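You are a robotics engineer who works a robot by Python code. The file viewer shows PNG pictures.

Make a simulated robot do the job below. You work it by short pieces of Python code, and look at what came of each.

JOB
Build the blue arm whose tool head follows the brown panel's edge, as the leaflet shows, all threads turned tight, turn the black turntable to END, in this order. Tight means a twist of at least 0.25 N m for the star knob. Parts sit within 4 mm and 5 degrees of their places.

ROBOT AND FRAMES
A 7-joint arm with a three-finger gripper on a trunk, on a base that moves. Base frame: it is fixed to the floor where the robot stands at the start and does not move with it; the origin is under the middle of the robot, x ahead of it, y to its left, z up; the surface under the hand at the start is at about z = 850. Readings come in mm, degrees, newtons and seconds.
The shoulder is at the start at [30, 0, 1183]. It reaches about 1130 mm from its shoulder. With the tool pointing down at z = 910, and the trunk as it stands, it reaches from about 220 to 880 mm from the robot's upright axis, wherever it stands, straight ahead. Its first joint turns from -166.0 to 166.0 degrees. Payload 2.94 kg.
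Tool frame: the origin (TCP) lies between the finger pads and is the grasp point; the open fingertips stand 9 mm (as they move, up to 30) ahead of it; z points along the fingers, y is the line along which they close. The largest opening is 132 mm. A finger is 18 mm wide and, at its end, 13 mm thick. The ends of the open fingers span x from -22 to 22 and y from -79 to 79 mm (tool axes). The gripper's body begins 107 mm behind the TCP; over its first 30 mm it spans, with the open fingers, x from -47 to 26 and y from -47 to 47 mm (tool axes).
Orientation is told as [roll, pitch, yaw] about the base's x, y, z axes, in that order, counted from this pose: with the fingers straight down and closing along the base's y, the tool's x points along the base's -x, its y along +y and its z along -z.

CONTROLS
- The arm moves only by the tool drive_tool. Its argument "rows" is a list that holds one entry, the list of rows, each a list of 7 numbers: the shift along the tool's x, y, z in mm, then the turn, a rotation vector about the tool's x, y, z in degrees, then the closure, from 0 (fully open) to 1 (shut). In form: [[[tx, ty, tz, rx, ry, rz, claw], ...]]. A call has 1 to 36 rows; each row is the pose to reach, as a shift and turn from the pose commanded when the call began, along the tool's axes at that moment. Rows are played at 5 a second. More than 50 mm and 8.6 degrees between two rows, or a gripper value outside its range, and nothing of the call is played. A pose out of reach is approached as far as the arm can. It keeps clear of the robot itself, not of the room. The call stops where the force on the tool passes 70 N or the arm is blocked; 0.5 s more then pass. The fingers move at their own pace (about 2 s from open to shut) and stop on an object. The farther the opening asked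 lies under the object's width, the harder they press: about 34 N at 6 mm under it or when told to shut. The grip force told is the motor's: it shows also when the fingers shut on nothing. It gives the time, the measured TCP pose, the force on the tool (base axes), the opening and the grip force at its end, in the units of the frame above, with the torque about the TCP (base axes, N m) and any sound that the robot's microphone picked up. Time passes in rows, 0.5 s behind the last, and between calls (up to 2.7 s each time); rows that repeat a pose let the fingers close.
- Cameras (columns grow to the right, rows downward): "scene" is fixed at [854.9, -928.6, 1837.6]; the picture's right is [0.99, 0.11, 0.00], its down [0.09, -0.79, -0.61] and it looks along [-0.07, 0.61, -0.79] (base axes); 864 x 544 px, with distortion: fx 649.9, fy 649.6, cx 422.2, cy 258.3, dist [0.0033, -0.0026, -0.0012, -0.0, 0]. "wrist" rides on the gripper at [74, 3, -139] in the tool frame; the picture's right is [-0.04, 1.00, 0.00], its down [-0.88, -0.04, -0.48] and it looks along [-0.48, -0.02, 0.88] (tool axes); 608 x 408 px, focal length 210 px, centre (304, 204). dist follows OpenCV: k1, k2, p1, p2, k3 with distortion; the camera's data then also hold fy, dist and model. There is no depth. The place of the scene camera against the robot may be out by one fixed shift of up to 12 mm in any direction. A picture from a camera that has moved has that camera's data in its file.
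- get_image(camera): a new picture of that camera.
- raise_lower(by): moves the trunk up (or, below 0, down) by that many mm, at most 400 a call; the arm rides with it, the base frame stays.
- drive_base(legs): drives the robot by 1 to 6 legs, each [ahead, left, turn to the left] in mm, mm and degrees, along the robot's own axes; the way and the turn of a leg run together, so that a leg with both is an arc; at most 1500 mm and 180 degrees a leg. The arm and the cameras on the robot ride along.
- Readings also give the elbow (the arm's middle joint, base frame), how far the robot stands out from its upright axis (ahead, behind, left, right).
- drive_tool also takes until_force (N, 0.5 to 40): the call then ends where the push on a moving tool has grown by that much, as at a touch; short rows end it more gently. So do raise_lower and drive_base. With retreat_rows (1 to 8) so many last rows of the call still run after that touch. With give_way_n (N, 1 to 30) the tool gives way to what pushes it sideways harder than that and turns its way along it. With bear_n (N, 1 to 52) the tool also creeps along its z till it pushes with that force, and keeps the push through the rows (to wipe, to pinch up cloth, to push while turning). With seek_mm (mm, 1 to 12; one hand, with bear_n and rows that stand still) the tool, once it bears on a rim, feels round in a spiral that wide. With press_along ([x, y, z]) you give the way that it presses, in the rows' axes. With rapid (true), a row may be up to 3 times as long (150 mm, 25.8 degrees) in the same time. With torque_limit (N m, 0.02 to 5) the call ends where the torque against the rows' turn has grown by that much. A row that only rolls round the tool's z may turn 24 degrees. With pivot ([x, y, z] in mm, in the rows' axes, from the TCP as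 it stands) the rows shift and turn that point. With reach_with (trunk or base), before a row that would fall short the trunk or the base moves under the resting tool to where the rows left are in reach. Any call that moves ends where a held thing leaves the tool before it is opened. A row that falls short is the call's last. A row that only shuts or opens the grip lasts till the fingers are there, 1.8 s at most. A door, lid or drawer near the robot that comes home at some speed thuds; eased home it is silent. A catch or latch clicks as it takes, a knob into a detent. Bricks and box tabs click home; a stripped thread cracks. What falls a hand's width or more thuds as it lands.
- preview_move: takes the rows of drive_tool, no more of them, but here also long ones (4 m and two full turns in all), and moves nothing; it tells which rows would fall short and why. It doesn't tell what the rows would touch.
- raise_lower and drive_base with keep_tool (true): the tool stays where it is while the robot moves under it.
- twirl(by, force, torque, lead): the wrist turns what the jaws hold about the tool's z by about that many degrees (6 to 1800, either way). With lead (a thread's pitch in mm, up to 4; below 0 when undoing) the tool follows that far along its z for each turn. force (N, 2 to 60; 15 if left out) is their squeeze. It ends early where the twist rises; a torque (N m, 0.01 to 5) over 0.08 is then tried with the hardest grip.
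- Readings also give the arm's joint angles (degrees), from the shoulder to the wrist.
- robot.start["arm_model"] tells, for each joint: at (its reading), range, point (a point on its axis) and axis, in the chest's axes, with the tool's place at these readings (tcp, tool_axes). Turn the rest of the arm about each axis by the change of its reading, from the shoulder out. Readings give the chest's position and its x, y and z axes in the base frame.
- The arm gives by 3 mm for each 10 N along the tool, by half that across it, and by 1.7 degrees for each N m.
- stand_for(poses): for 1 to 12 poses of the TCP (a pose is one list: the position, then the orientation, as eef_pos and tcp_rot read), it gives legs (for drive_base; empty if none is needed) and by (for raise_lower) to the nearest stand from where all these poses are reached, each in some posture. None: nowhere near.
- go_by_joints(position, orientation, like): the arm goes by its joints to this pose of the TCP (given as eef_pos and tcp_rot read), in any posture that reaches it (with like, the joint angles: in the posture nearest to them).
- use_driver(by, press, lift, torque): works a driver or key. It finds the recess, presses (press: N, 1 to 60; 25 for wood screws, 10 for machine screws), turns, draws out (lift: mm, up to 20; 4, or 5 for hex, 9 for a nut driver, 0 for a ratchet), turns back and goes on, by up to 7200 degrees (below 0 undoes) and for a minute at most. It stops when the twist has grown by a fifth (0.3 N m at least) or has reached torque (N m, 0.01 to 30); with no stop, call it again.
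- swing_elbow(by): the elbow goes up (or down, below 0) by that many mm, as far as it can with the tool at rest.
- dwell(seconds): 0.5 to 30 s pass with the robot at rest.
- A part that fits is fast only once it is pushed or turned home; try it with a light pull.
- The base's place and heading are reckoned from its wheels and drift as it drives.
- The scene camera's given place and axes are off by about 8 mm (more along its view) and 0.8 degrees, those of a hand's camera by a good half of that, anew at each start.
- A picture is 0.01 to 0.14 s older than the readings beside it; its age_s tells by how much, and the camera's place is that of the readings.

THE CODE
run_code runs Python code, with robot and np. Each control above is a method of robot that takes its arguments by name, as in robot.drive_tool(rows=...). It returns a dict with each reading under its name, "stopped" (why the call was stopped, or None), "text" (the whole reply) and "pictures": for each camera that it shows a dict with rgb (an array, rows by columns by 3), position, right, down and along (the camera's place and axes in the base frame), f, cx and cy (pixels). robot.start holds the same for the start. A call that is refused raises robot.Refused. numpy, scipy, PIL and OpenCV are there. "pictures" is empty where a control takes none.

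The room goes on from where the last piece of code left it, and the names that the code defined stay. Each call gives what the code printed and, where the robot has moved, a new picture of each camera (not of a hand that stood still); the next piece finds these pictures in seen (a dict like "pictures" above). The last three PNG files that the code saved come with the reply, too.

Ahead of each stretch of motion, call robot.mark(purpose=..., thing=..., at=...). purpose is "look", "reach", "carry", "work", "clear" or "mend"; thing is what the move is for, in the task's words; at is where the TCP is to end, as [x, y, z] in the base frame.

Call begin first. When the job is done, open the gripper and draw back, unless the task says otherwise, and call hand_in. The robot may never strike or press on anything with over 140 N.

Request:
begin()

```text
The code runs in /workdir/runs/start0.
time: 0.0
eef_pos: [501.7, -106.5, 1193.8]
tcp_rot: [0.0, 0.1, -0.1]
ft_force: [-0.4, -0.2, 0.4]
wrist_torque: [0.0, 0.0, 0.01]
grip_width: 132.0
gripper_force: 0.0
joint angles: [12.8, -2.5, 18.3, 100.6, 0.0, 63.5, -12.8]
elbow: [117.6, -21.0, 1610.6]
trunk travel left (down, up): [-246.0, 294.0]
robot x, y, heading: [0.0, -1.6, -0.0]
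stands out: [557.0, 276.0, 270.0, 270.0]
chest position: [3.1, 0.4, 1182.6]
chest axes: [[1.0, 0.0, -0.0034], [0.0, 1.0, -0.0003], [0.0034, 0.0003, 1.0]]
at 0 s; pictures: scene, wrist
```

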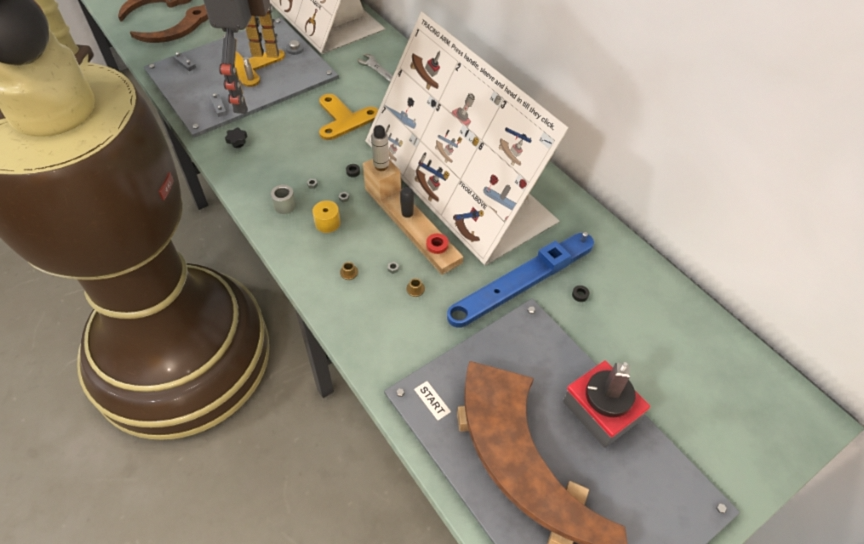

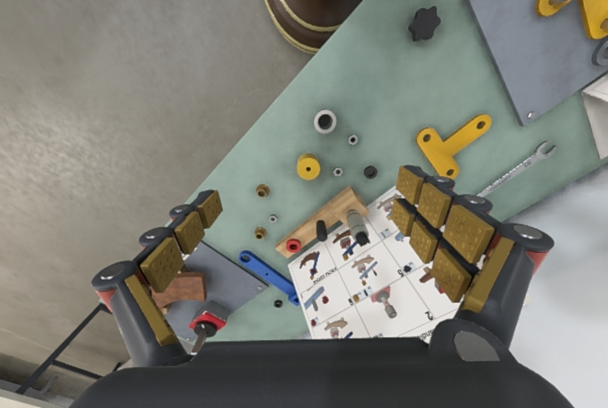

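```python
from PIL import Image
import cv2
print(robot.start.keys())
print(robot.start['arm_model'])
P=robot.start['pictures']
for k,v in P.items():
    print(k,{a:b for a,b in v.items() if a!='rgb'})
def crop(p,box,s,name):
    im=Image.fromarray(p['rgb'] if isinstance(p,dict) else p).crop(box)
    im=im.resize((int(im.width*s),int(im.height*s)),Image.LANCZOS); im.save(name)
crop(P['scene'],(350,0,590,280),4.5,'a.png')
crop(P['wrist'],(270,170,480,350),5,'b.png')
```

```text
dict_keys(['stopped', 'text', 'time', 'eef_pos', 'tcp_rot', 'ft_force', 'wrist_torque', 'grip_width', 'gripper_force', 'joint angles', 'elbow', 'trunk travel left (down, up)', 'robot x, y, heading', 'stands out', 'chest position', 'chest axes', 'pictures', 'arm_model'])
{'at': [12.82, -2.53, 18.29, 100.57, 0.03, 63.54, -12.84], 'range': [[-164.0, 164.0], [-84.0, 118.0], [-26.0, 95.0], [2.0, 147.0], [-164.0, 164.0], [-115.0, 115.0], [-172.0, 172.0]], 'point': [[26.6, -0.3, -176.8], [26.0, -0.3, 1.2], [15.6, 1.8, 224.5], [113.2, -20.6, 428.7], [246.7, -51.0, 407.9], [492.4, -106.8, 284.2], [492.8, -106.8, 214.2]], 'axis': [[0.0034, 0.0003, -1.0], [0.222, 0.9751, 0.001], [0.222, 0.9751, 0.001], [0.222, 0.9751, 0.001], [0.8754, -0.1988, -0.4406], [0.2222, 0.975, 0.0015], [0.0057, 0.0002, -1.0]], 'slides': [False, False, False, False, False, False, False], 'tcp': [493.9, -106.7, 16.2], 'tool_axes': [[-1.0, 0.0, -0.0057], [0.0, 1.0, 0.0002], [0.0057, 0.0002, -1.0]]}
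scene {'position': array([ 854.9, -928.6, 1837.6]), 'right': array([0.9942, 0.1079, 0.    ]), 'down': array([ 0.0853, -0.7859, -0.6124]), 'along': array([-0.0661,  0.6088, -0.7905]), 'f': 649.9, 'cx': 422.2, 'cy': 258.3, 'fy': 649.6, 'dist': array([ 0.0033, -0.0026, -0.0012, -0.    ,  0.    ]), 'model': 'radial', 'age_s': 0.024}
wrist {'position': array([ 430.2, -102. , 1331.8]), 'right': array([ 4.280e-02,  9.991e-01, -3.000e-04]), 'down': array([ 0.88  , -0.0377,  0.4736]), 'along': array([ 0.4732, -0.0206, -0.8807]), 'f': 209.7, 'cx': 304.0, 'cy': 204.0, 'age_s': 0.026}
at 0 s; pictures: a.png, b.png
```

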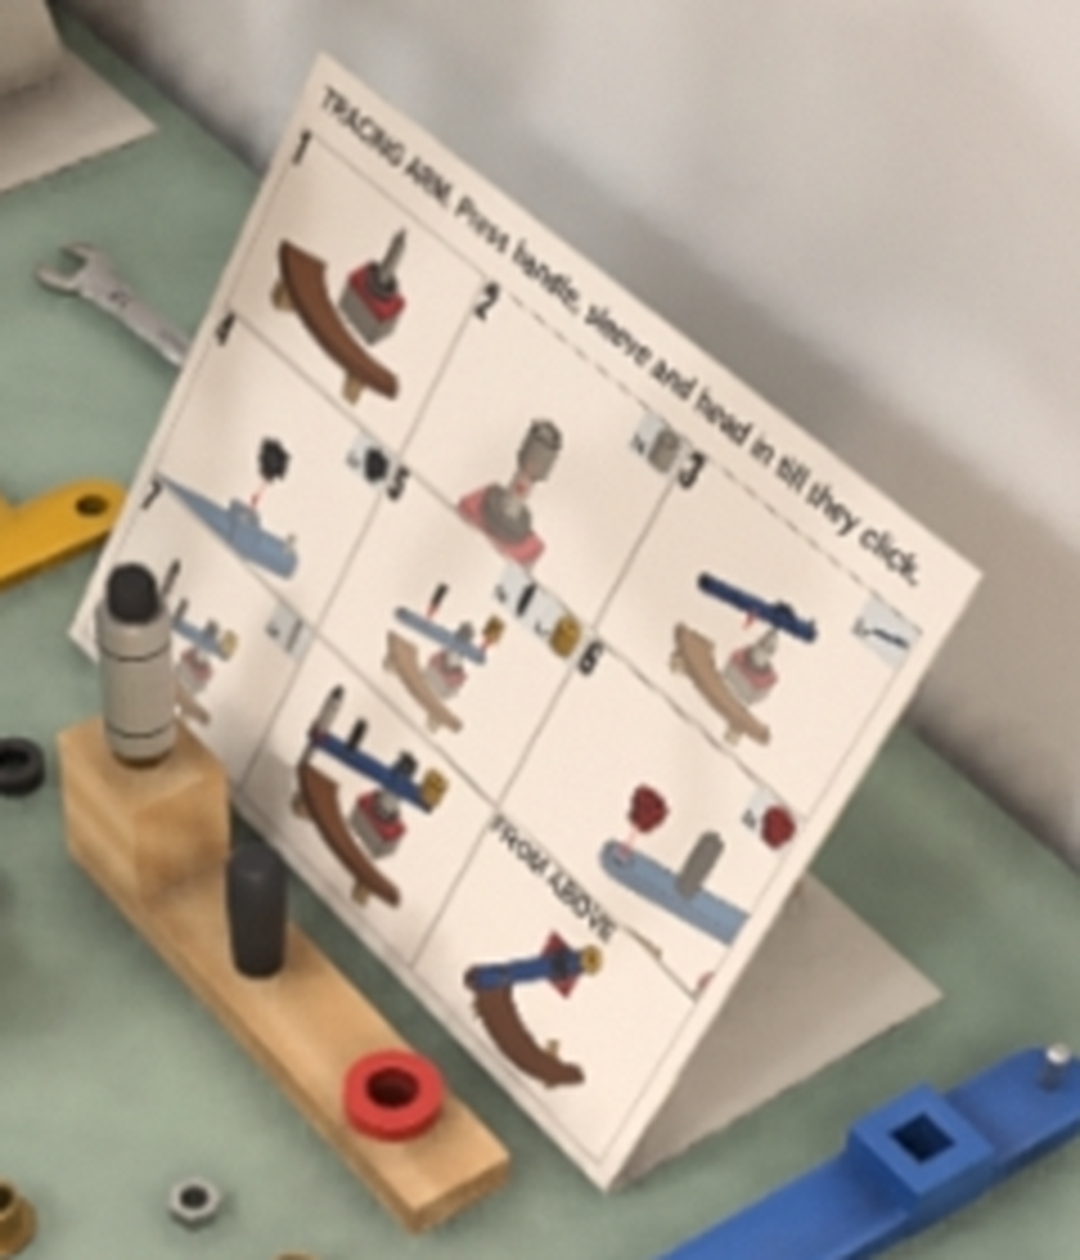

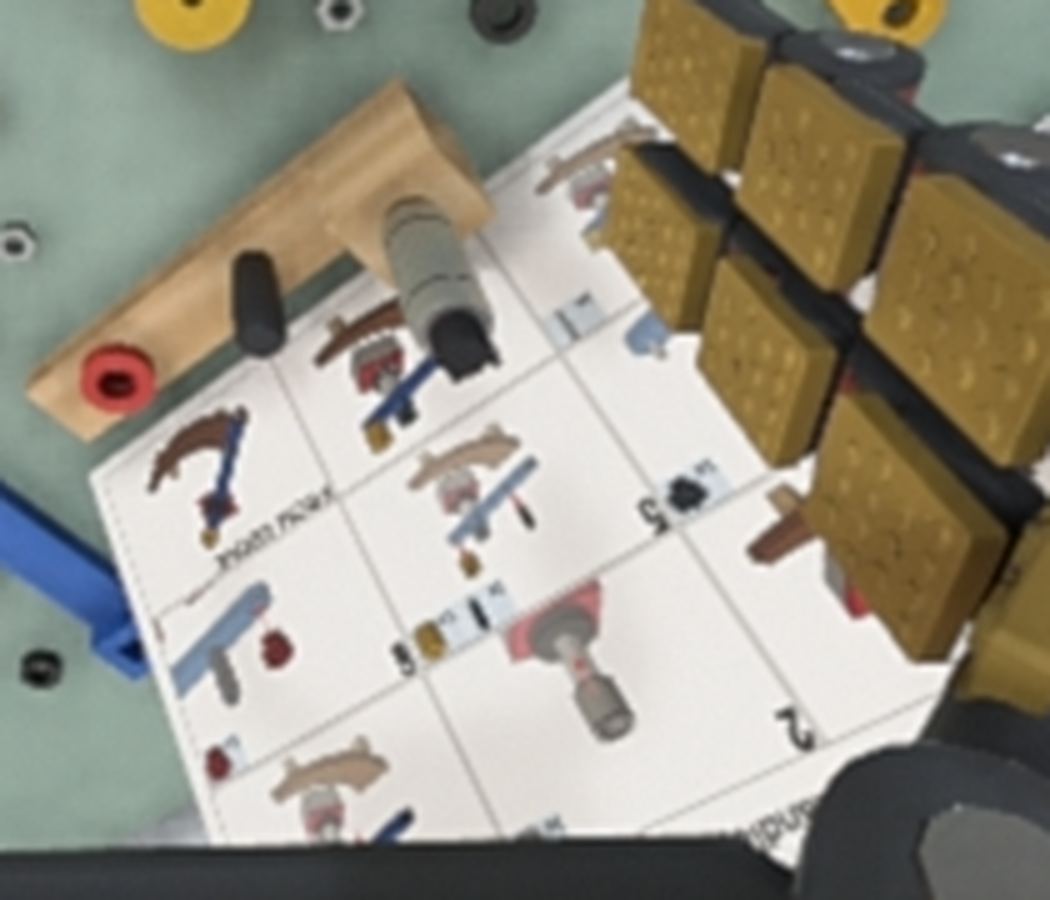

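```python
def avg(cam,n=8):
    ims=[];p=None
    for i in range(n):
        r=robot.get_image(camera=cam); p=r['pictures'][cam]; ims.append(p['rgb'].astype(float))
    p=dict(p); p['rgb']=np.clip(np.mean(ims,0)+.5,0,255).astype(np.uint8); return p
S0=avg('scene',10); W0=avg('wrist',10)
src=np.float32([[422,12],[568,127],[485,264],[366,141]]);dst=np.float32([[0,0],[1400,0],[1400,1050],[0,1050]])
H=cv2.getPerspectiveTransform(src,dst)
im=cv2.warpPerspective(S0['rgb'],H,(1400,1050),flags=cv2.INTER_LANCZOS4)
Image.fromarray(im).save('a.png')
crop(S0,(200,100,480,320),5,'b.png')
crop(S0,(380,210,760,544),3.5,'c.png')
```

```text
at 0 s; pictures: a.png, b.png, c.png
```

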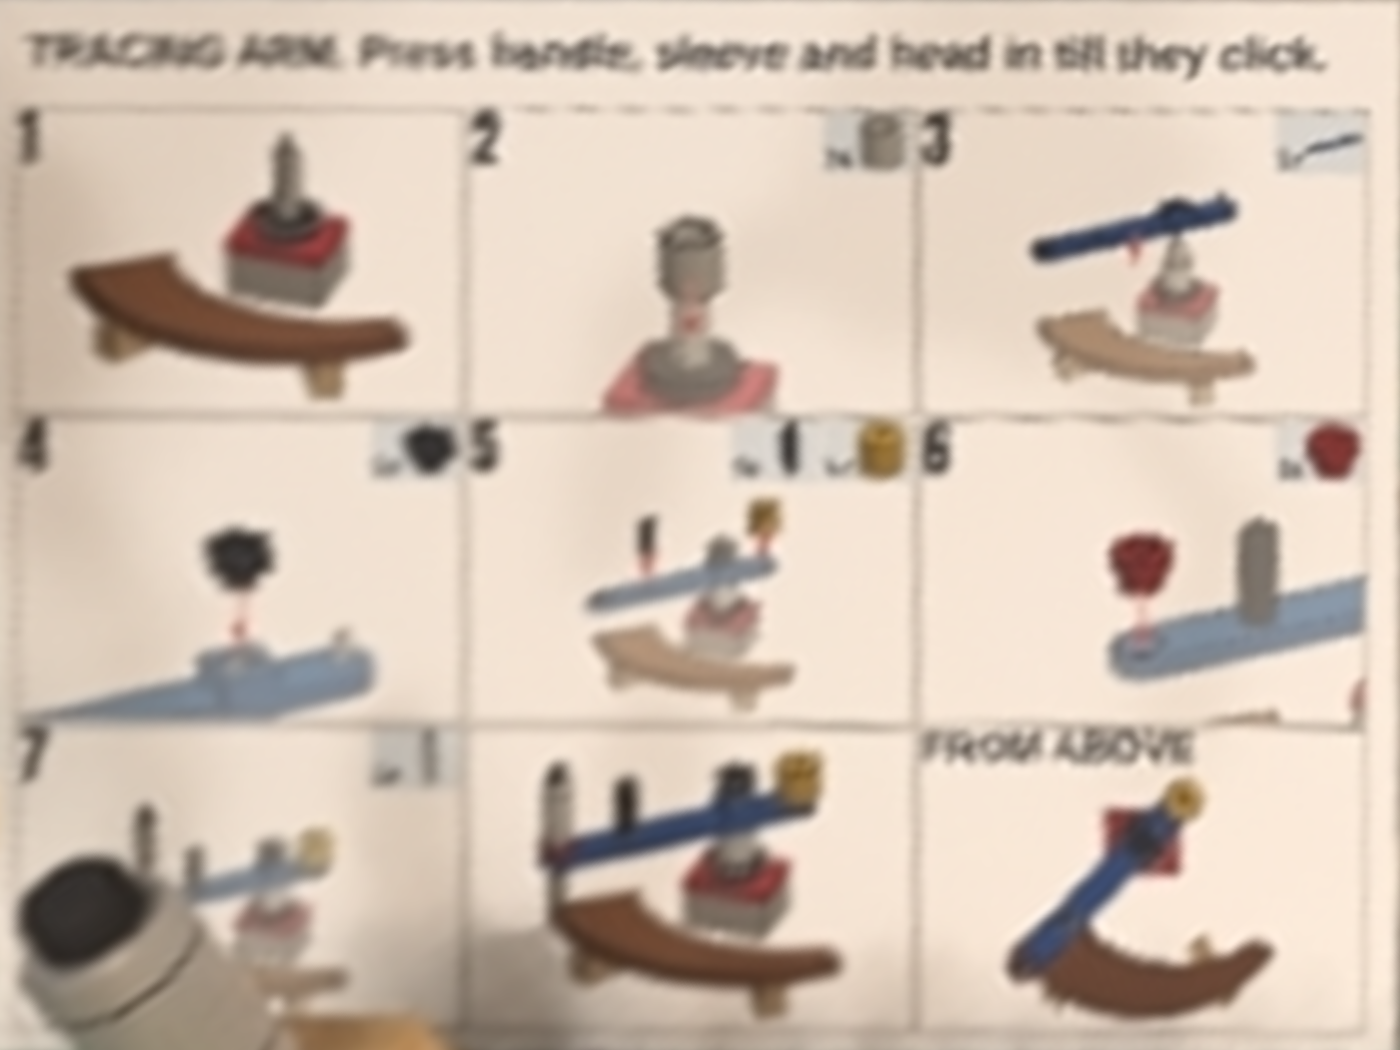

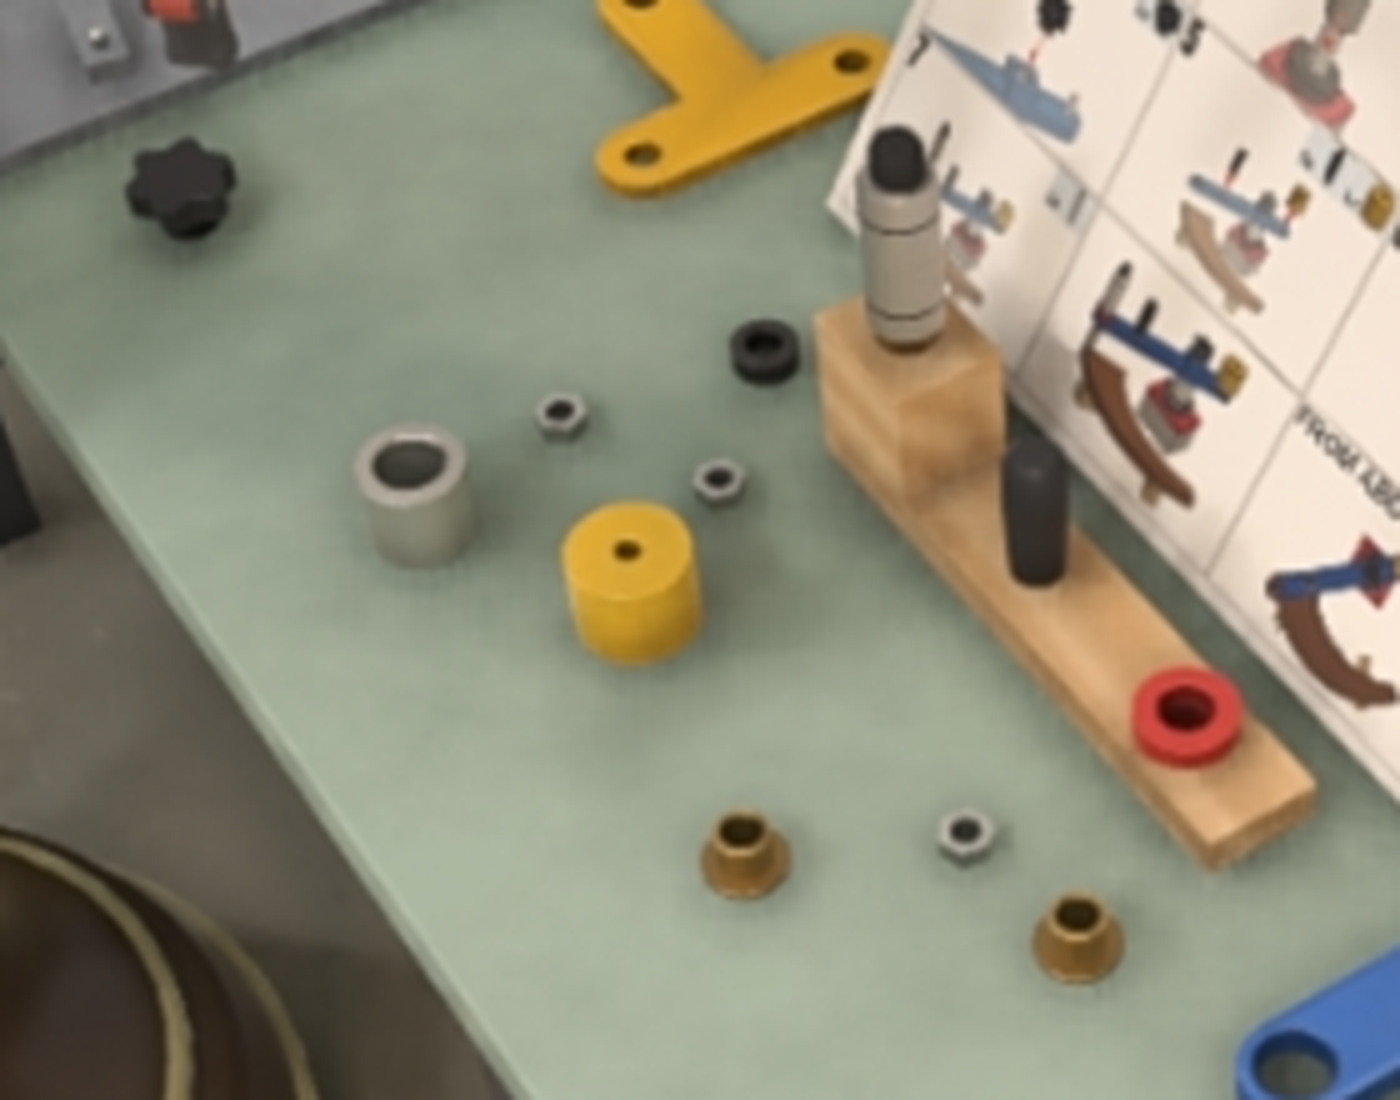

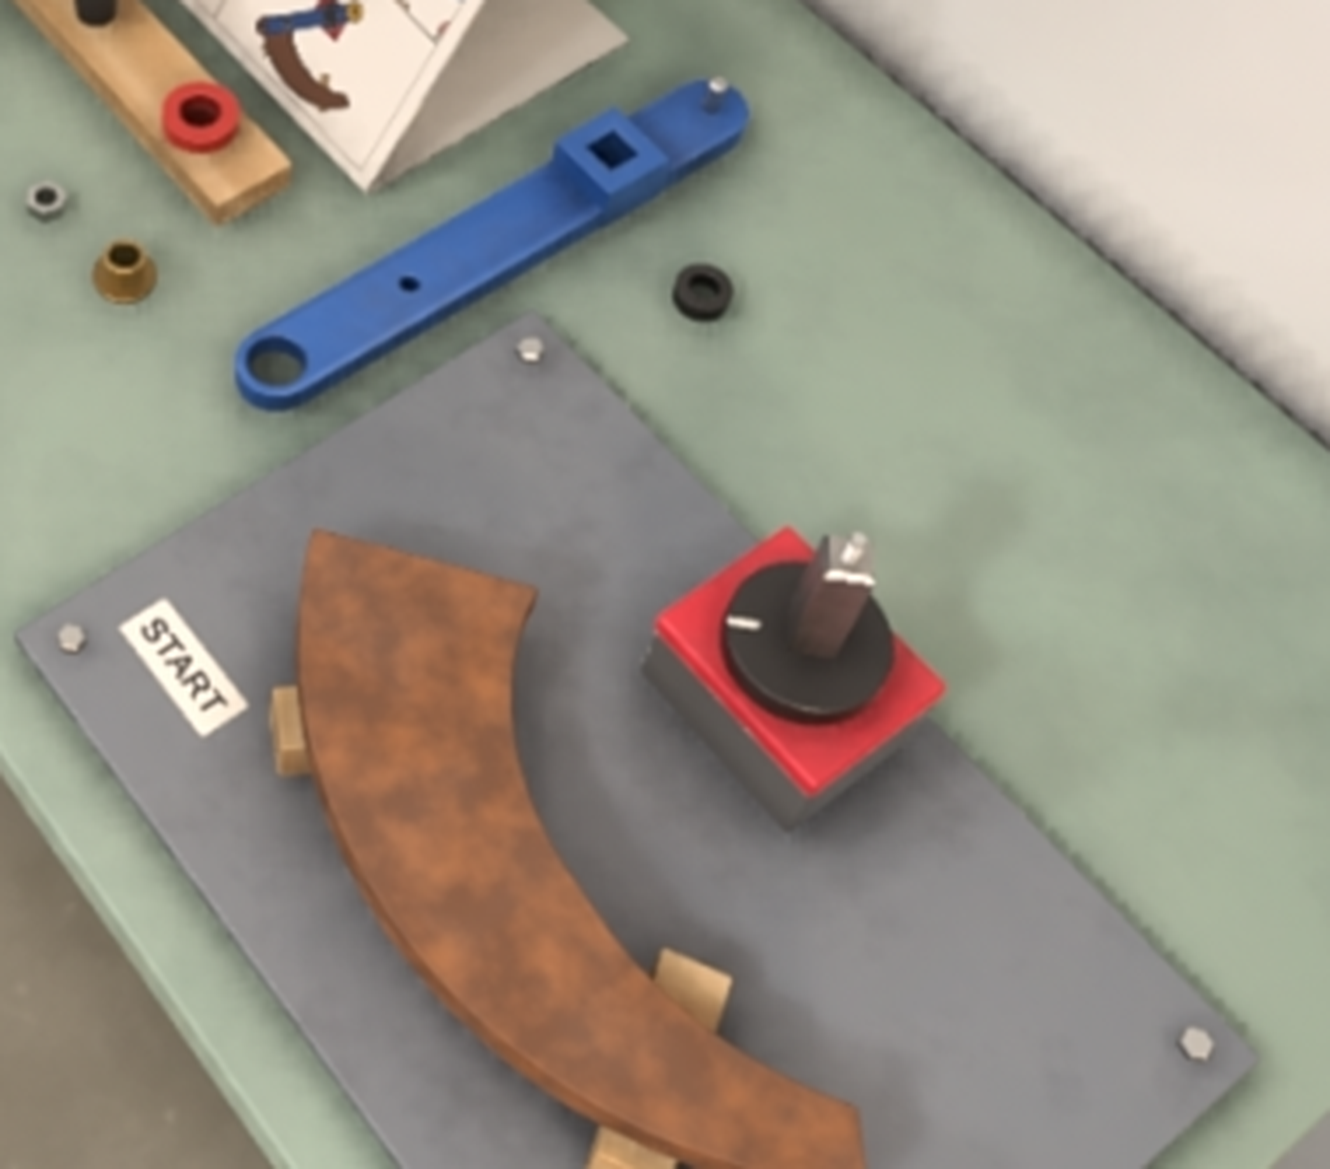

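```python
from scipy.spatial.transform import Rotation as Rot
np.set_printoptions(precision=2,suppress=True,linewidth=160)
def ray(p,uv):
    u,v=uv
    if 'dist' in p and p.get('dist') is not None:
        K=np.array([[p['f'],0,p['cx']],[0,p.get('fy',p['f']),p['cy']],[0,0,1.]])
        x,y=cv2.undistortPoints(np.array([[[u,v]]],float),K,np.array(p['dist'],float))[0,0]
    else: x=(u-p['cx'])/p['f']; y=(v-p['cy'])/p['f']
    d=np.array(p['along'])+x*np.array(p['right'])+y*np.array(p['down'])
    return np.array(p['position'],float),d/np.linalg.norm(d)
def onz(p,uv,z):
    o,d=ray(p,uv); return o+d*(z-o[2])/d[2]
def proj(p,X):
    X=np.atleast_2d(X)-p['position']
    x=X@p['right']/(X@p['along']); y=X@p['down']/(X@p['along'])
    if p.get('dist') is not None:
        k1,k2,p1,p2,k3=p['dist']; r2=x*x+y*y; f=1+k1*r2+k2*r2*r2
        x,y=x*f+2*p1*x*y+p2*(r2+2*x*x),y*f+p1*(r2+2*y*y)+2*p2*x*y
    return np.squeeze(np.c_[p['cx']+p['f']*x,p['cy']+p.get('fy',p['f'])*y])
def tri(*obs):
    A=np.zeros((3,3));b=np.zeros(3);R=[]
    for p,uv in obs:
        o,d=ray(p,uv);M=np.eye(3)-np.outer(d,d);A+=M;b+=M@o;R.append((o,M))
    X=np.linalg.solve(A,b); return X,[round(float(np.linalg.norm(M@(X-o))),2) for o,M in R]
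def grid(p,box,s,name,step=10,pts=None):
    from PIL import ImageDraw
    im=Image.fromarray(p['rgb']).crop(box); im=im.resize((int(im.width*s),int(im.height*s)),Image.BICUBIC)
    d=ImageDraw.Draw(im)
    for u in range((box[0]//step+1)*step,box[2],step):
        x=(u+.5-box[0])*s; d.line([x,0,x,8],fill=(255,0,255)); d.text((x+2,8),str(u),fill=(255,0,255))
    for v in range((box[1]//step+1)*step,box[3],step):
        y=(v+.5-box[1])*s; d.line([0,y,8,y],fill=(255,0,255)); d.text((10,y-5),str(v),fill=(255,0,255))
    if pts is not None:
        for u,v in np.atleast_2d(pts):
            x=(u+.5-box[0])*s;y=(v+.5-box[1])*s; d.ellipse([x-1.2,y-1.2,x+1.2,y+1.2],fill=(0,255,0))
    im.save(name)
grid(W0,(220,0,460,270),5,'a.png')
def sb(x,y): return (200+x/5-.5,100+y/5-.5)
def sc(x,y): return (380+x/3.5-.5,210+y/3.5-.5)
for n,a,b in [('spacer',sb(410,463),(324.5,120.5)),('weight',sb(627,550),(308,168.5)),('knob',sb(181,180),(425,22)),('sleeve',sb(1186,708),(293,246)),('nut1',sb(560,410),(353,139.5)),('nut2',sb(718,478),(337.5,172)),('nut3',sb(965,830),(273,218.5)),('handle',sb(1036,455),(321.5,236.5)),('head',sb(897,148),(362,239.5)),('armhole',sc(275,361),(245,257))]:
    print(n,*tri((S0,a),(W0,b)))
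for n,a,z in [('armhole',sc(275,361),860),('handlehole',sc(409,284),860),('sq',sc(612,150),875),('pin',sc(715,105),860),('pl1',sc(15,635),856),('pl2',sc(535,313),856),('pl3',sc(1257,1058),856),('boxbot',sc(790,830),856),('tt',sc(810,635),930)]:
    print(n,onz(S0,a,z))
for uv in [(200,168),(306,320),(463,544),(864,428),(600,200)]: print(uv,onz(S0,uv,850))
```

```text
spacer [480.65 -65.27 894.19] [1.77, 1.77]
weight [ 576.15 -101.13  894.33] [2.34, 2.34]
knob [335.47 102.89 879.92] [2.0, 2.0]
sleeve [ 798.61 -148.57  883.22] [1.02, 1.02]
nut1 [524.52  -1.77 865.77] [2.63, 2.63]
nut2 [596.91 -32.96 866.13] [2.62, 2.62]
nut3 [ 720.98 -197.97  861.29] [2.18, 2.18]
handle [732.08 -73.79 934.74] [0.32, 0.32]
head [ 673.5    -6.46 1024.14] [0.35, 0.35]
armhole [ 850.31 -293.43  863.95] [0.18, 0.18]
armhole [ 850.16 -291.01  860.  ]
handlehole [ 916.34 -235.63  860.  ]
sq [1020.78 -146.32  875.  ]
pin [1080.78  -95.87  860.  ]
pl1 [ 739.7  -454.89  856.  ]
pl2 [ 982.52 -244.18  856.  ]
pl3 [1285.12 -590.89  856.  ]
boxbot [1096.89 -511.79  856.  ]
tt [1092.87 -453.27  930.  ]
(200, 168) [270.34  24.62 850.  ]
(306, 320) [ 580.54 -329.53  850.  ]
(463, 544) [ 886.48 -677.47  850.  ]
(864, 428) [1511.17 -433.77  850.  ]
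(600, 200) [1120.89   22.89  850.  ]
at 0 s; pictures: a.png
```

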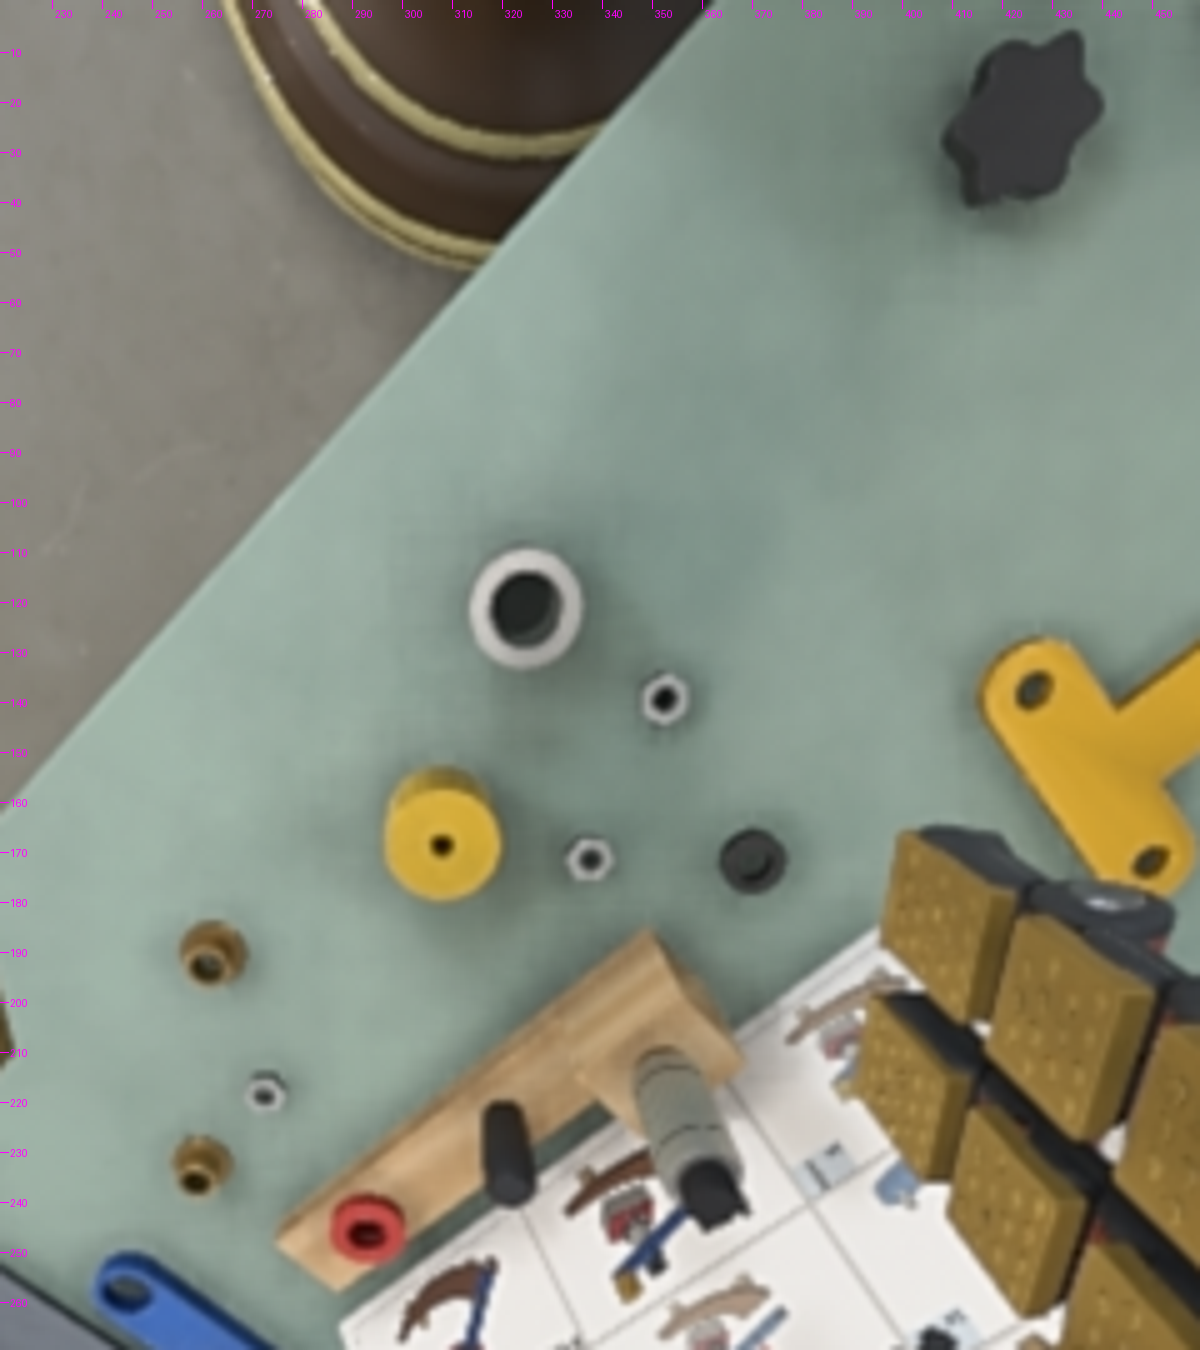

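```python
U=np.array([np.cos(np.radians(-48.9)),np.sin(np.radians(-48.9)),0]);V=np.array([-U[1],U[0],0])
def uv(X): return np.array([X@U,X@V,X[2]])
grid(S0,(0,0,400,460),3,'a.png',20)
for q in [(323,397),(333,391),(199,209),(207,204)]: X=onz(S0,q,0);print(q,X,uv(X))
for q in [(200,168),(306,320),(463,544)]: X=onz(S0,q,850);print(q,X,uv(X))
for n,q in [('lbl',(366,141)),('lbr',(485,264))]: X=onz(S0,q,852);print(n,X,uv(X))
for z in (1050,1080,1100,1120):
    print(z,uv(onz(S0,(422,12),z)),uv(onz(S0,(568,127),z)))
poses=[[481,-65,890,0,0,41],[335,103,890,0,0,60],[1093,-453,1100,0,0,0],[1160,-440,1100,0,0,0],[1000,-165,880,0,0,41],[673,-6,1150,0,0,41],[870,-470,1250,0,0,41]]
print(robot.stand_for(poses=poses))
grid(S0,(560,340,670,460),10,'b.png',10)
```

```text
(323, 397) [456.66 -82.13   0.  ] [362.09 290.13   0.  ]
(333, 391) [483.32 -58.97   0.  ] [362.16 325.44   0.  ]
(199, 209) [-166.99  630.25    0.  ] [-584.71  288.47    0.  ]
(207, 204) [-144.74  658.53    0.  ] [-591.39  323.83    0.  ]
(200, 168) [270.34  24.62 850.  ] [159.16 219.91 850.  ]
(306, 320) [ 580.54 -329.53  850.  ] [629.96 220.85 850.  ]
(463, 544) [ 886.48 -677.47  850.  ] [1093.27  222.67  850.  ]
lbl [612.25 145.79 852.  ] [292.62 557.21 852.  ]
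lbr [ 892.94 -170.32  852.  ] [715.34 560.93 852.  ]
1050 [ 207.65  768.71 1050.  ] [ 665.56  772.58 1050.  ]
1080 [ 247.8   740.72 1080.  ] [ 688.27  744.44 1080.  ]
1100 [ 274.57  722.06 1100.  ] [ 703.41  725.68 1100.  ]
1120 [ 301.34  703.39 1120.  ] [ 718.55  706.92 1120.  ]
{'stopped': None, 'text': 'legs: [[450.0, -375.0, 0.0], [0.0, 0.0, 30.0]]\nby: 200.0', 'legs': [[450.0, -375.0, 0.0], [0.0, 0.0, 30.0]], 'by': 200.0, 'pictures': {}}
at 0 s; pictures: scene, wrist, a.png, b.png
```

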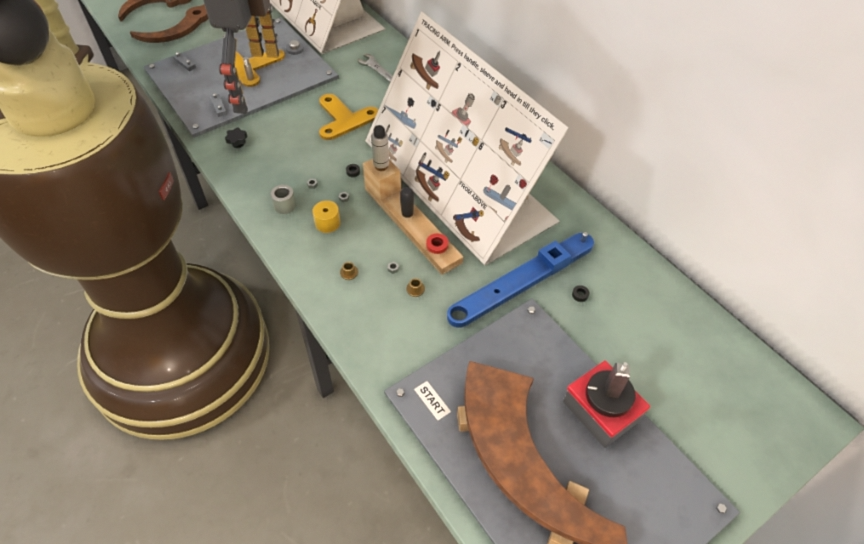

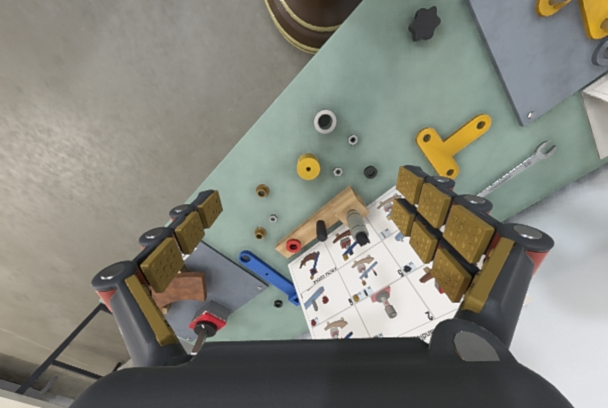

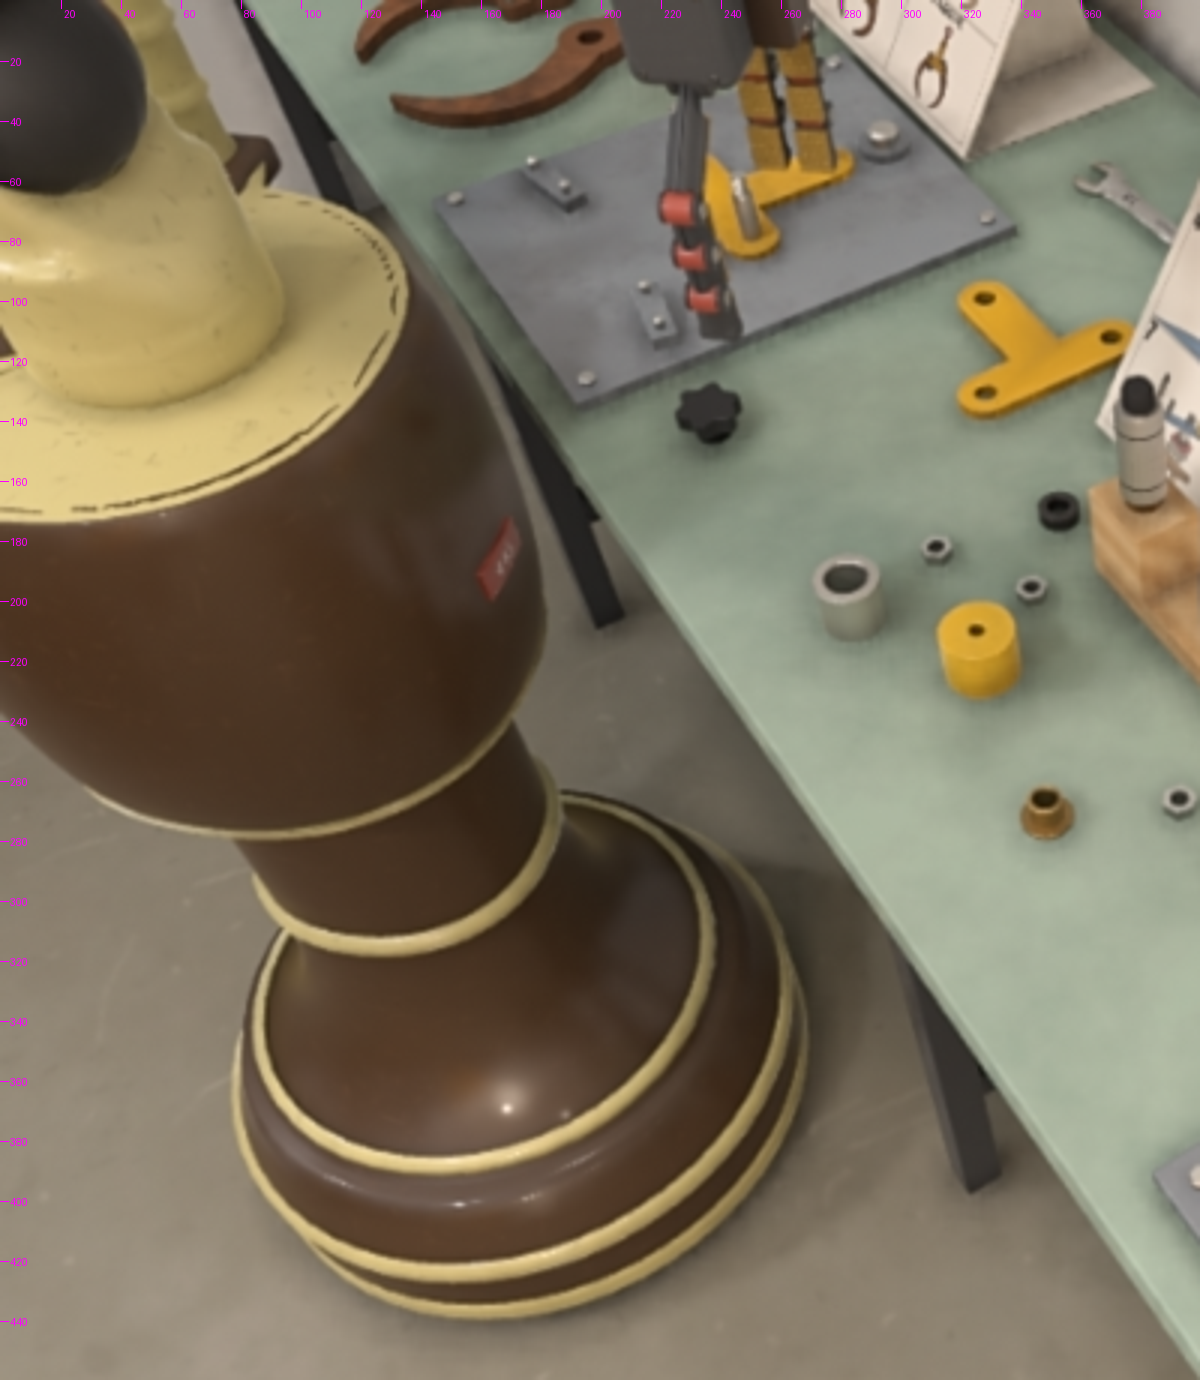

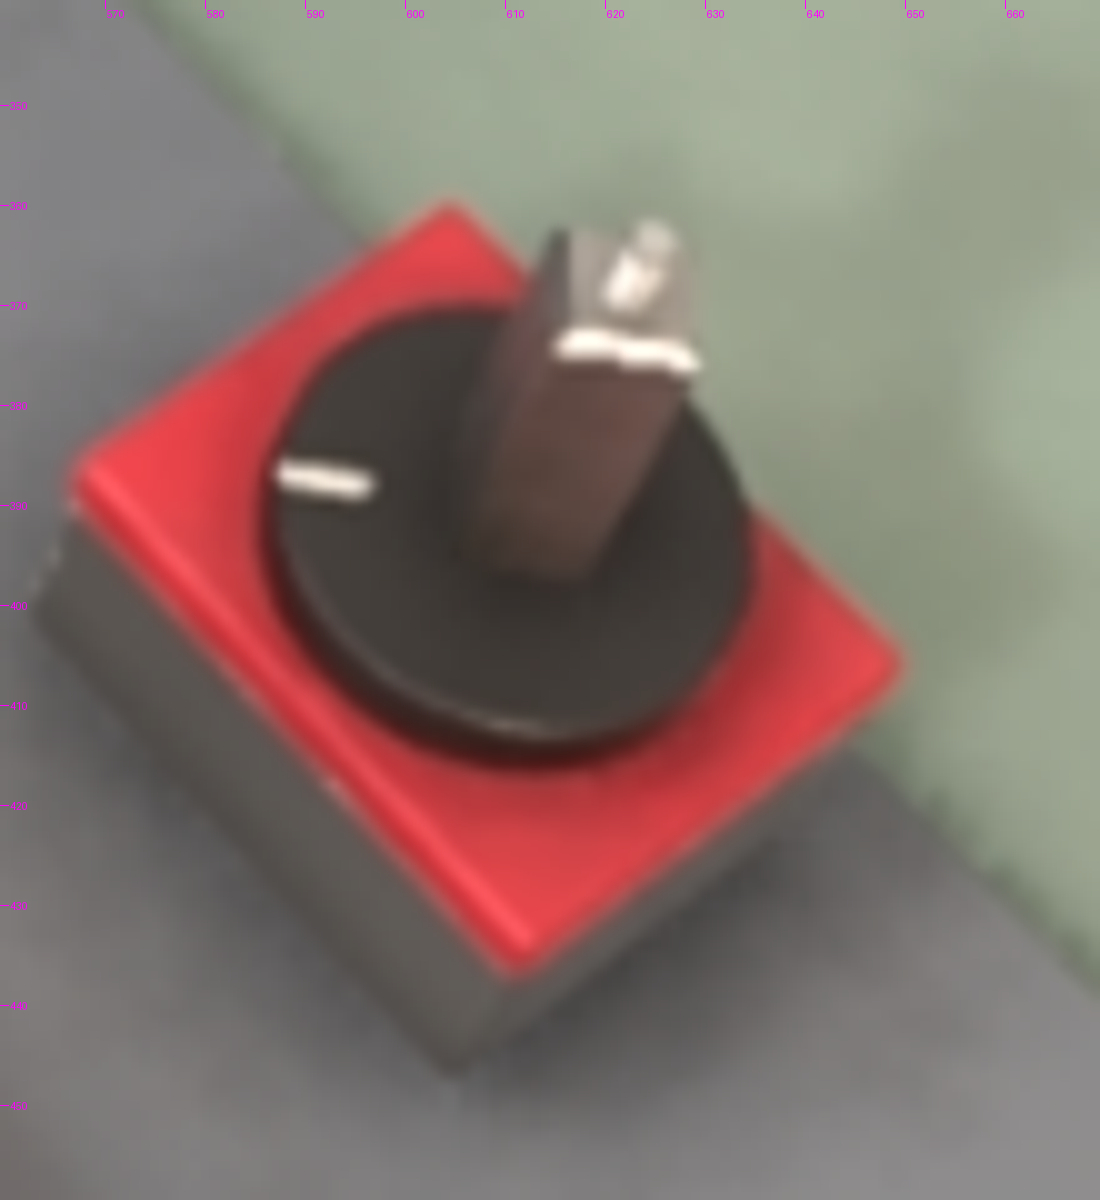

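```python
from scipy.spatial.transform import Slerp
from scipy.interpolate import BSpline
D0=np.diag([-1.,1,-1])
def Rm(rpy): return Rot.from_euler('xyz',rpy,degrees=True).as_matrix()@D0
def rpy(R): return Rot.from_matrix(R@D0).as_euler('xyz',degrees=True)
class St: pass
st=St(); st.p=np.array(robot.start['eef_pos']); st.R=Rm(robot.start['tcp_rot']); st.c=0.; st.r=robot.start
def show(r):
    print({k:r.get(k) for k in ('stopped','time','eef_pos','tcp_rot','ft_force','wrist_torque','grip_width','gripper_force','joint angles')})
    known=('time','eef_pos','tcp_rot','ft_force','wrist_torque','grip_width','gripper_force','joint angles','elbow','trunk travel','robot x','stands out','chest')
    for l in r['text'].split('\n'):
        if not l.startswith(known): print('  >',l)
def sync(r=None):
    r=r or st.r; st.r=r; st.p=np.array(r['eef_pos'],float); st.R=Rm(r['tcp_rot'])
def clo(w): return float(np.clip(1-w/132,0,1))
def torows(poses):
    return [[*map(float,st.R.T@(p-st.p)),*map(float,Rot.from_matrix(st.R.T@R).as_rotvec(degrees=True)),float(c)] for p,R,c in poses]
def play(poses,quiet=False,**kw):
    r=robot.drive_tool(rows=[torows(poses)],**kw); st.r=r
    st.c=poses[-1][2]
    if r['stopped'] or any(k in kw for k in('bear_n','give_way_n')): sync(r)
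    else: st.p,st.R=np.array(poses[-1][0],float),poses[-1][1]
    if not quiet: show(r)
    return r
def path(pts,R1=None,c1=None,v=180,w=35,rad=60,rspan=(0,1),cspan=(0,1),nmin=2):
    P=[st.p]+[np.array(q,float) for q in pts]; L=[P[0]]
    for i in range(1,len(P)-1):
        a=P[i-1]-P[i];b=P[i+1]-P[i];la,lb=np.linalg.norm(a),np.linalg.norm(b)
        A=P[i]+a/la*min(rad,la*.5);B=P[i]+b/lb*min(rad,lb*.5)
        L+=[(1-t)**2*A+2*t*(1-t)*P[i]+t*t*B for t in np.linspace(0,1,15)]
    L=np.array(L+[P[-1]]); s=np.r_[0,np.cumsum(np.linalg.norm(np.diff(L,axis=0),axis=1)+1e-9)]
    R1=st.R if R1 is None else R1; c1=st.c if c1 is None else c1
    rv=Rot.from_matrix(st.R.T@R1).as_rotvec(); ang=np.degrees(np.linalg.norm(rv))
    n=max(nmin,int(np.ceil(max(s[-1]/v,ang/w/(rspan[1]-rspan[0]))*5/0.8)))
    t=np.arange(1,n+1)/n; k=.2
    f=np.where(t<k,t*t/(2*k),np.where(t>1-k,1-k-(1-t)**2/(2*k),t-k/2))/(1-k)
    sp=lambda x,q:np.clip((x-q[0])/(q[1]-q[0]),0,1)
    return [(np.array([np.interp(x*s[-1],s,L[:,j]) for j in range(3)]),st.R@Rot.from_rotvec(rv*sp(x,rspan)).as_matrix(),st.c+(c1-st.c)*sp(x,cspan)) for x in f]
VW={};VS={}
def snap(name,n=6):
    w=avg('wrist',n); r=robot.get_image(camera='wrist'); 
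    w['eef']=np.array(r.get('eef_pos',st.r['eef_pos'])); w['rot']=np.array(r.get('tcp_rot',st.r['tcp_rot'])); w['w']=r.get('grip_width',st.r['grip_width'])
    VW[name]=w; VS[name]=avg('scene',n); print(name,w['eef'],w['rot'],w['w'],w['position']); return w
snap('s0')
robot.mark(purpose='reach',thing='grey spacer',at=[481,-66,895])
play(path([[481,-66,990]],Rm([0,0,0]),clo(80)))
snap('s1')
grid(VW['s1'],(154,0,454,300),4,'a.png',20)
```

```text
s0 [ 501.7 -106.5 1193.8] [ 0.   0.1 -0.1] 132.0 [ 430.2 -102.  1331.8]
{'stopped': None, 'time': 2.7, 'eef_pos': [479.7, -66.4, 988.7], 'tcp_rot': [-0.2, 0.1, 0.3], 'ft_force': [-0.8, -0.9, 0.1], 'wrist_torque': [0.04, -0.01, 0.01], 'grip_width': 80.0, 'gripper_force': 0.1, 'joint angles': [8.4, 2.7, 31.6, 109.1, -0.3, 36.3, -8.5]}
  > joints allow a turn about the tool's z of: [180.0, -160.0]
s1 [479.7 -66.4 988.7] [-0.2  0.1  0.3] 80.0 [ 406.7  -62.7 1128.6]
at 3 s; pictures: scene, wrist, a.png
```

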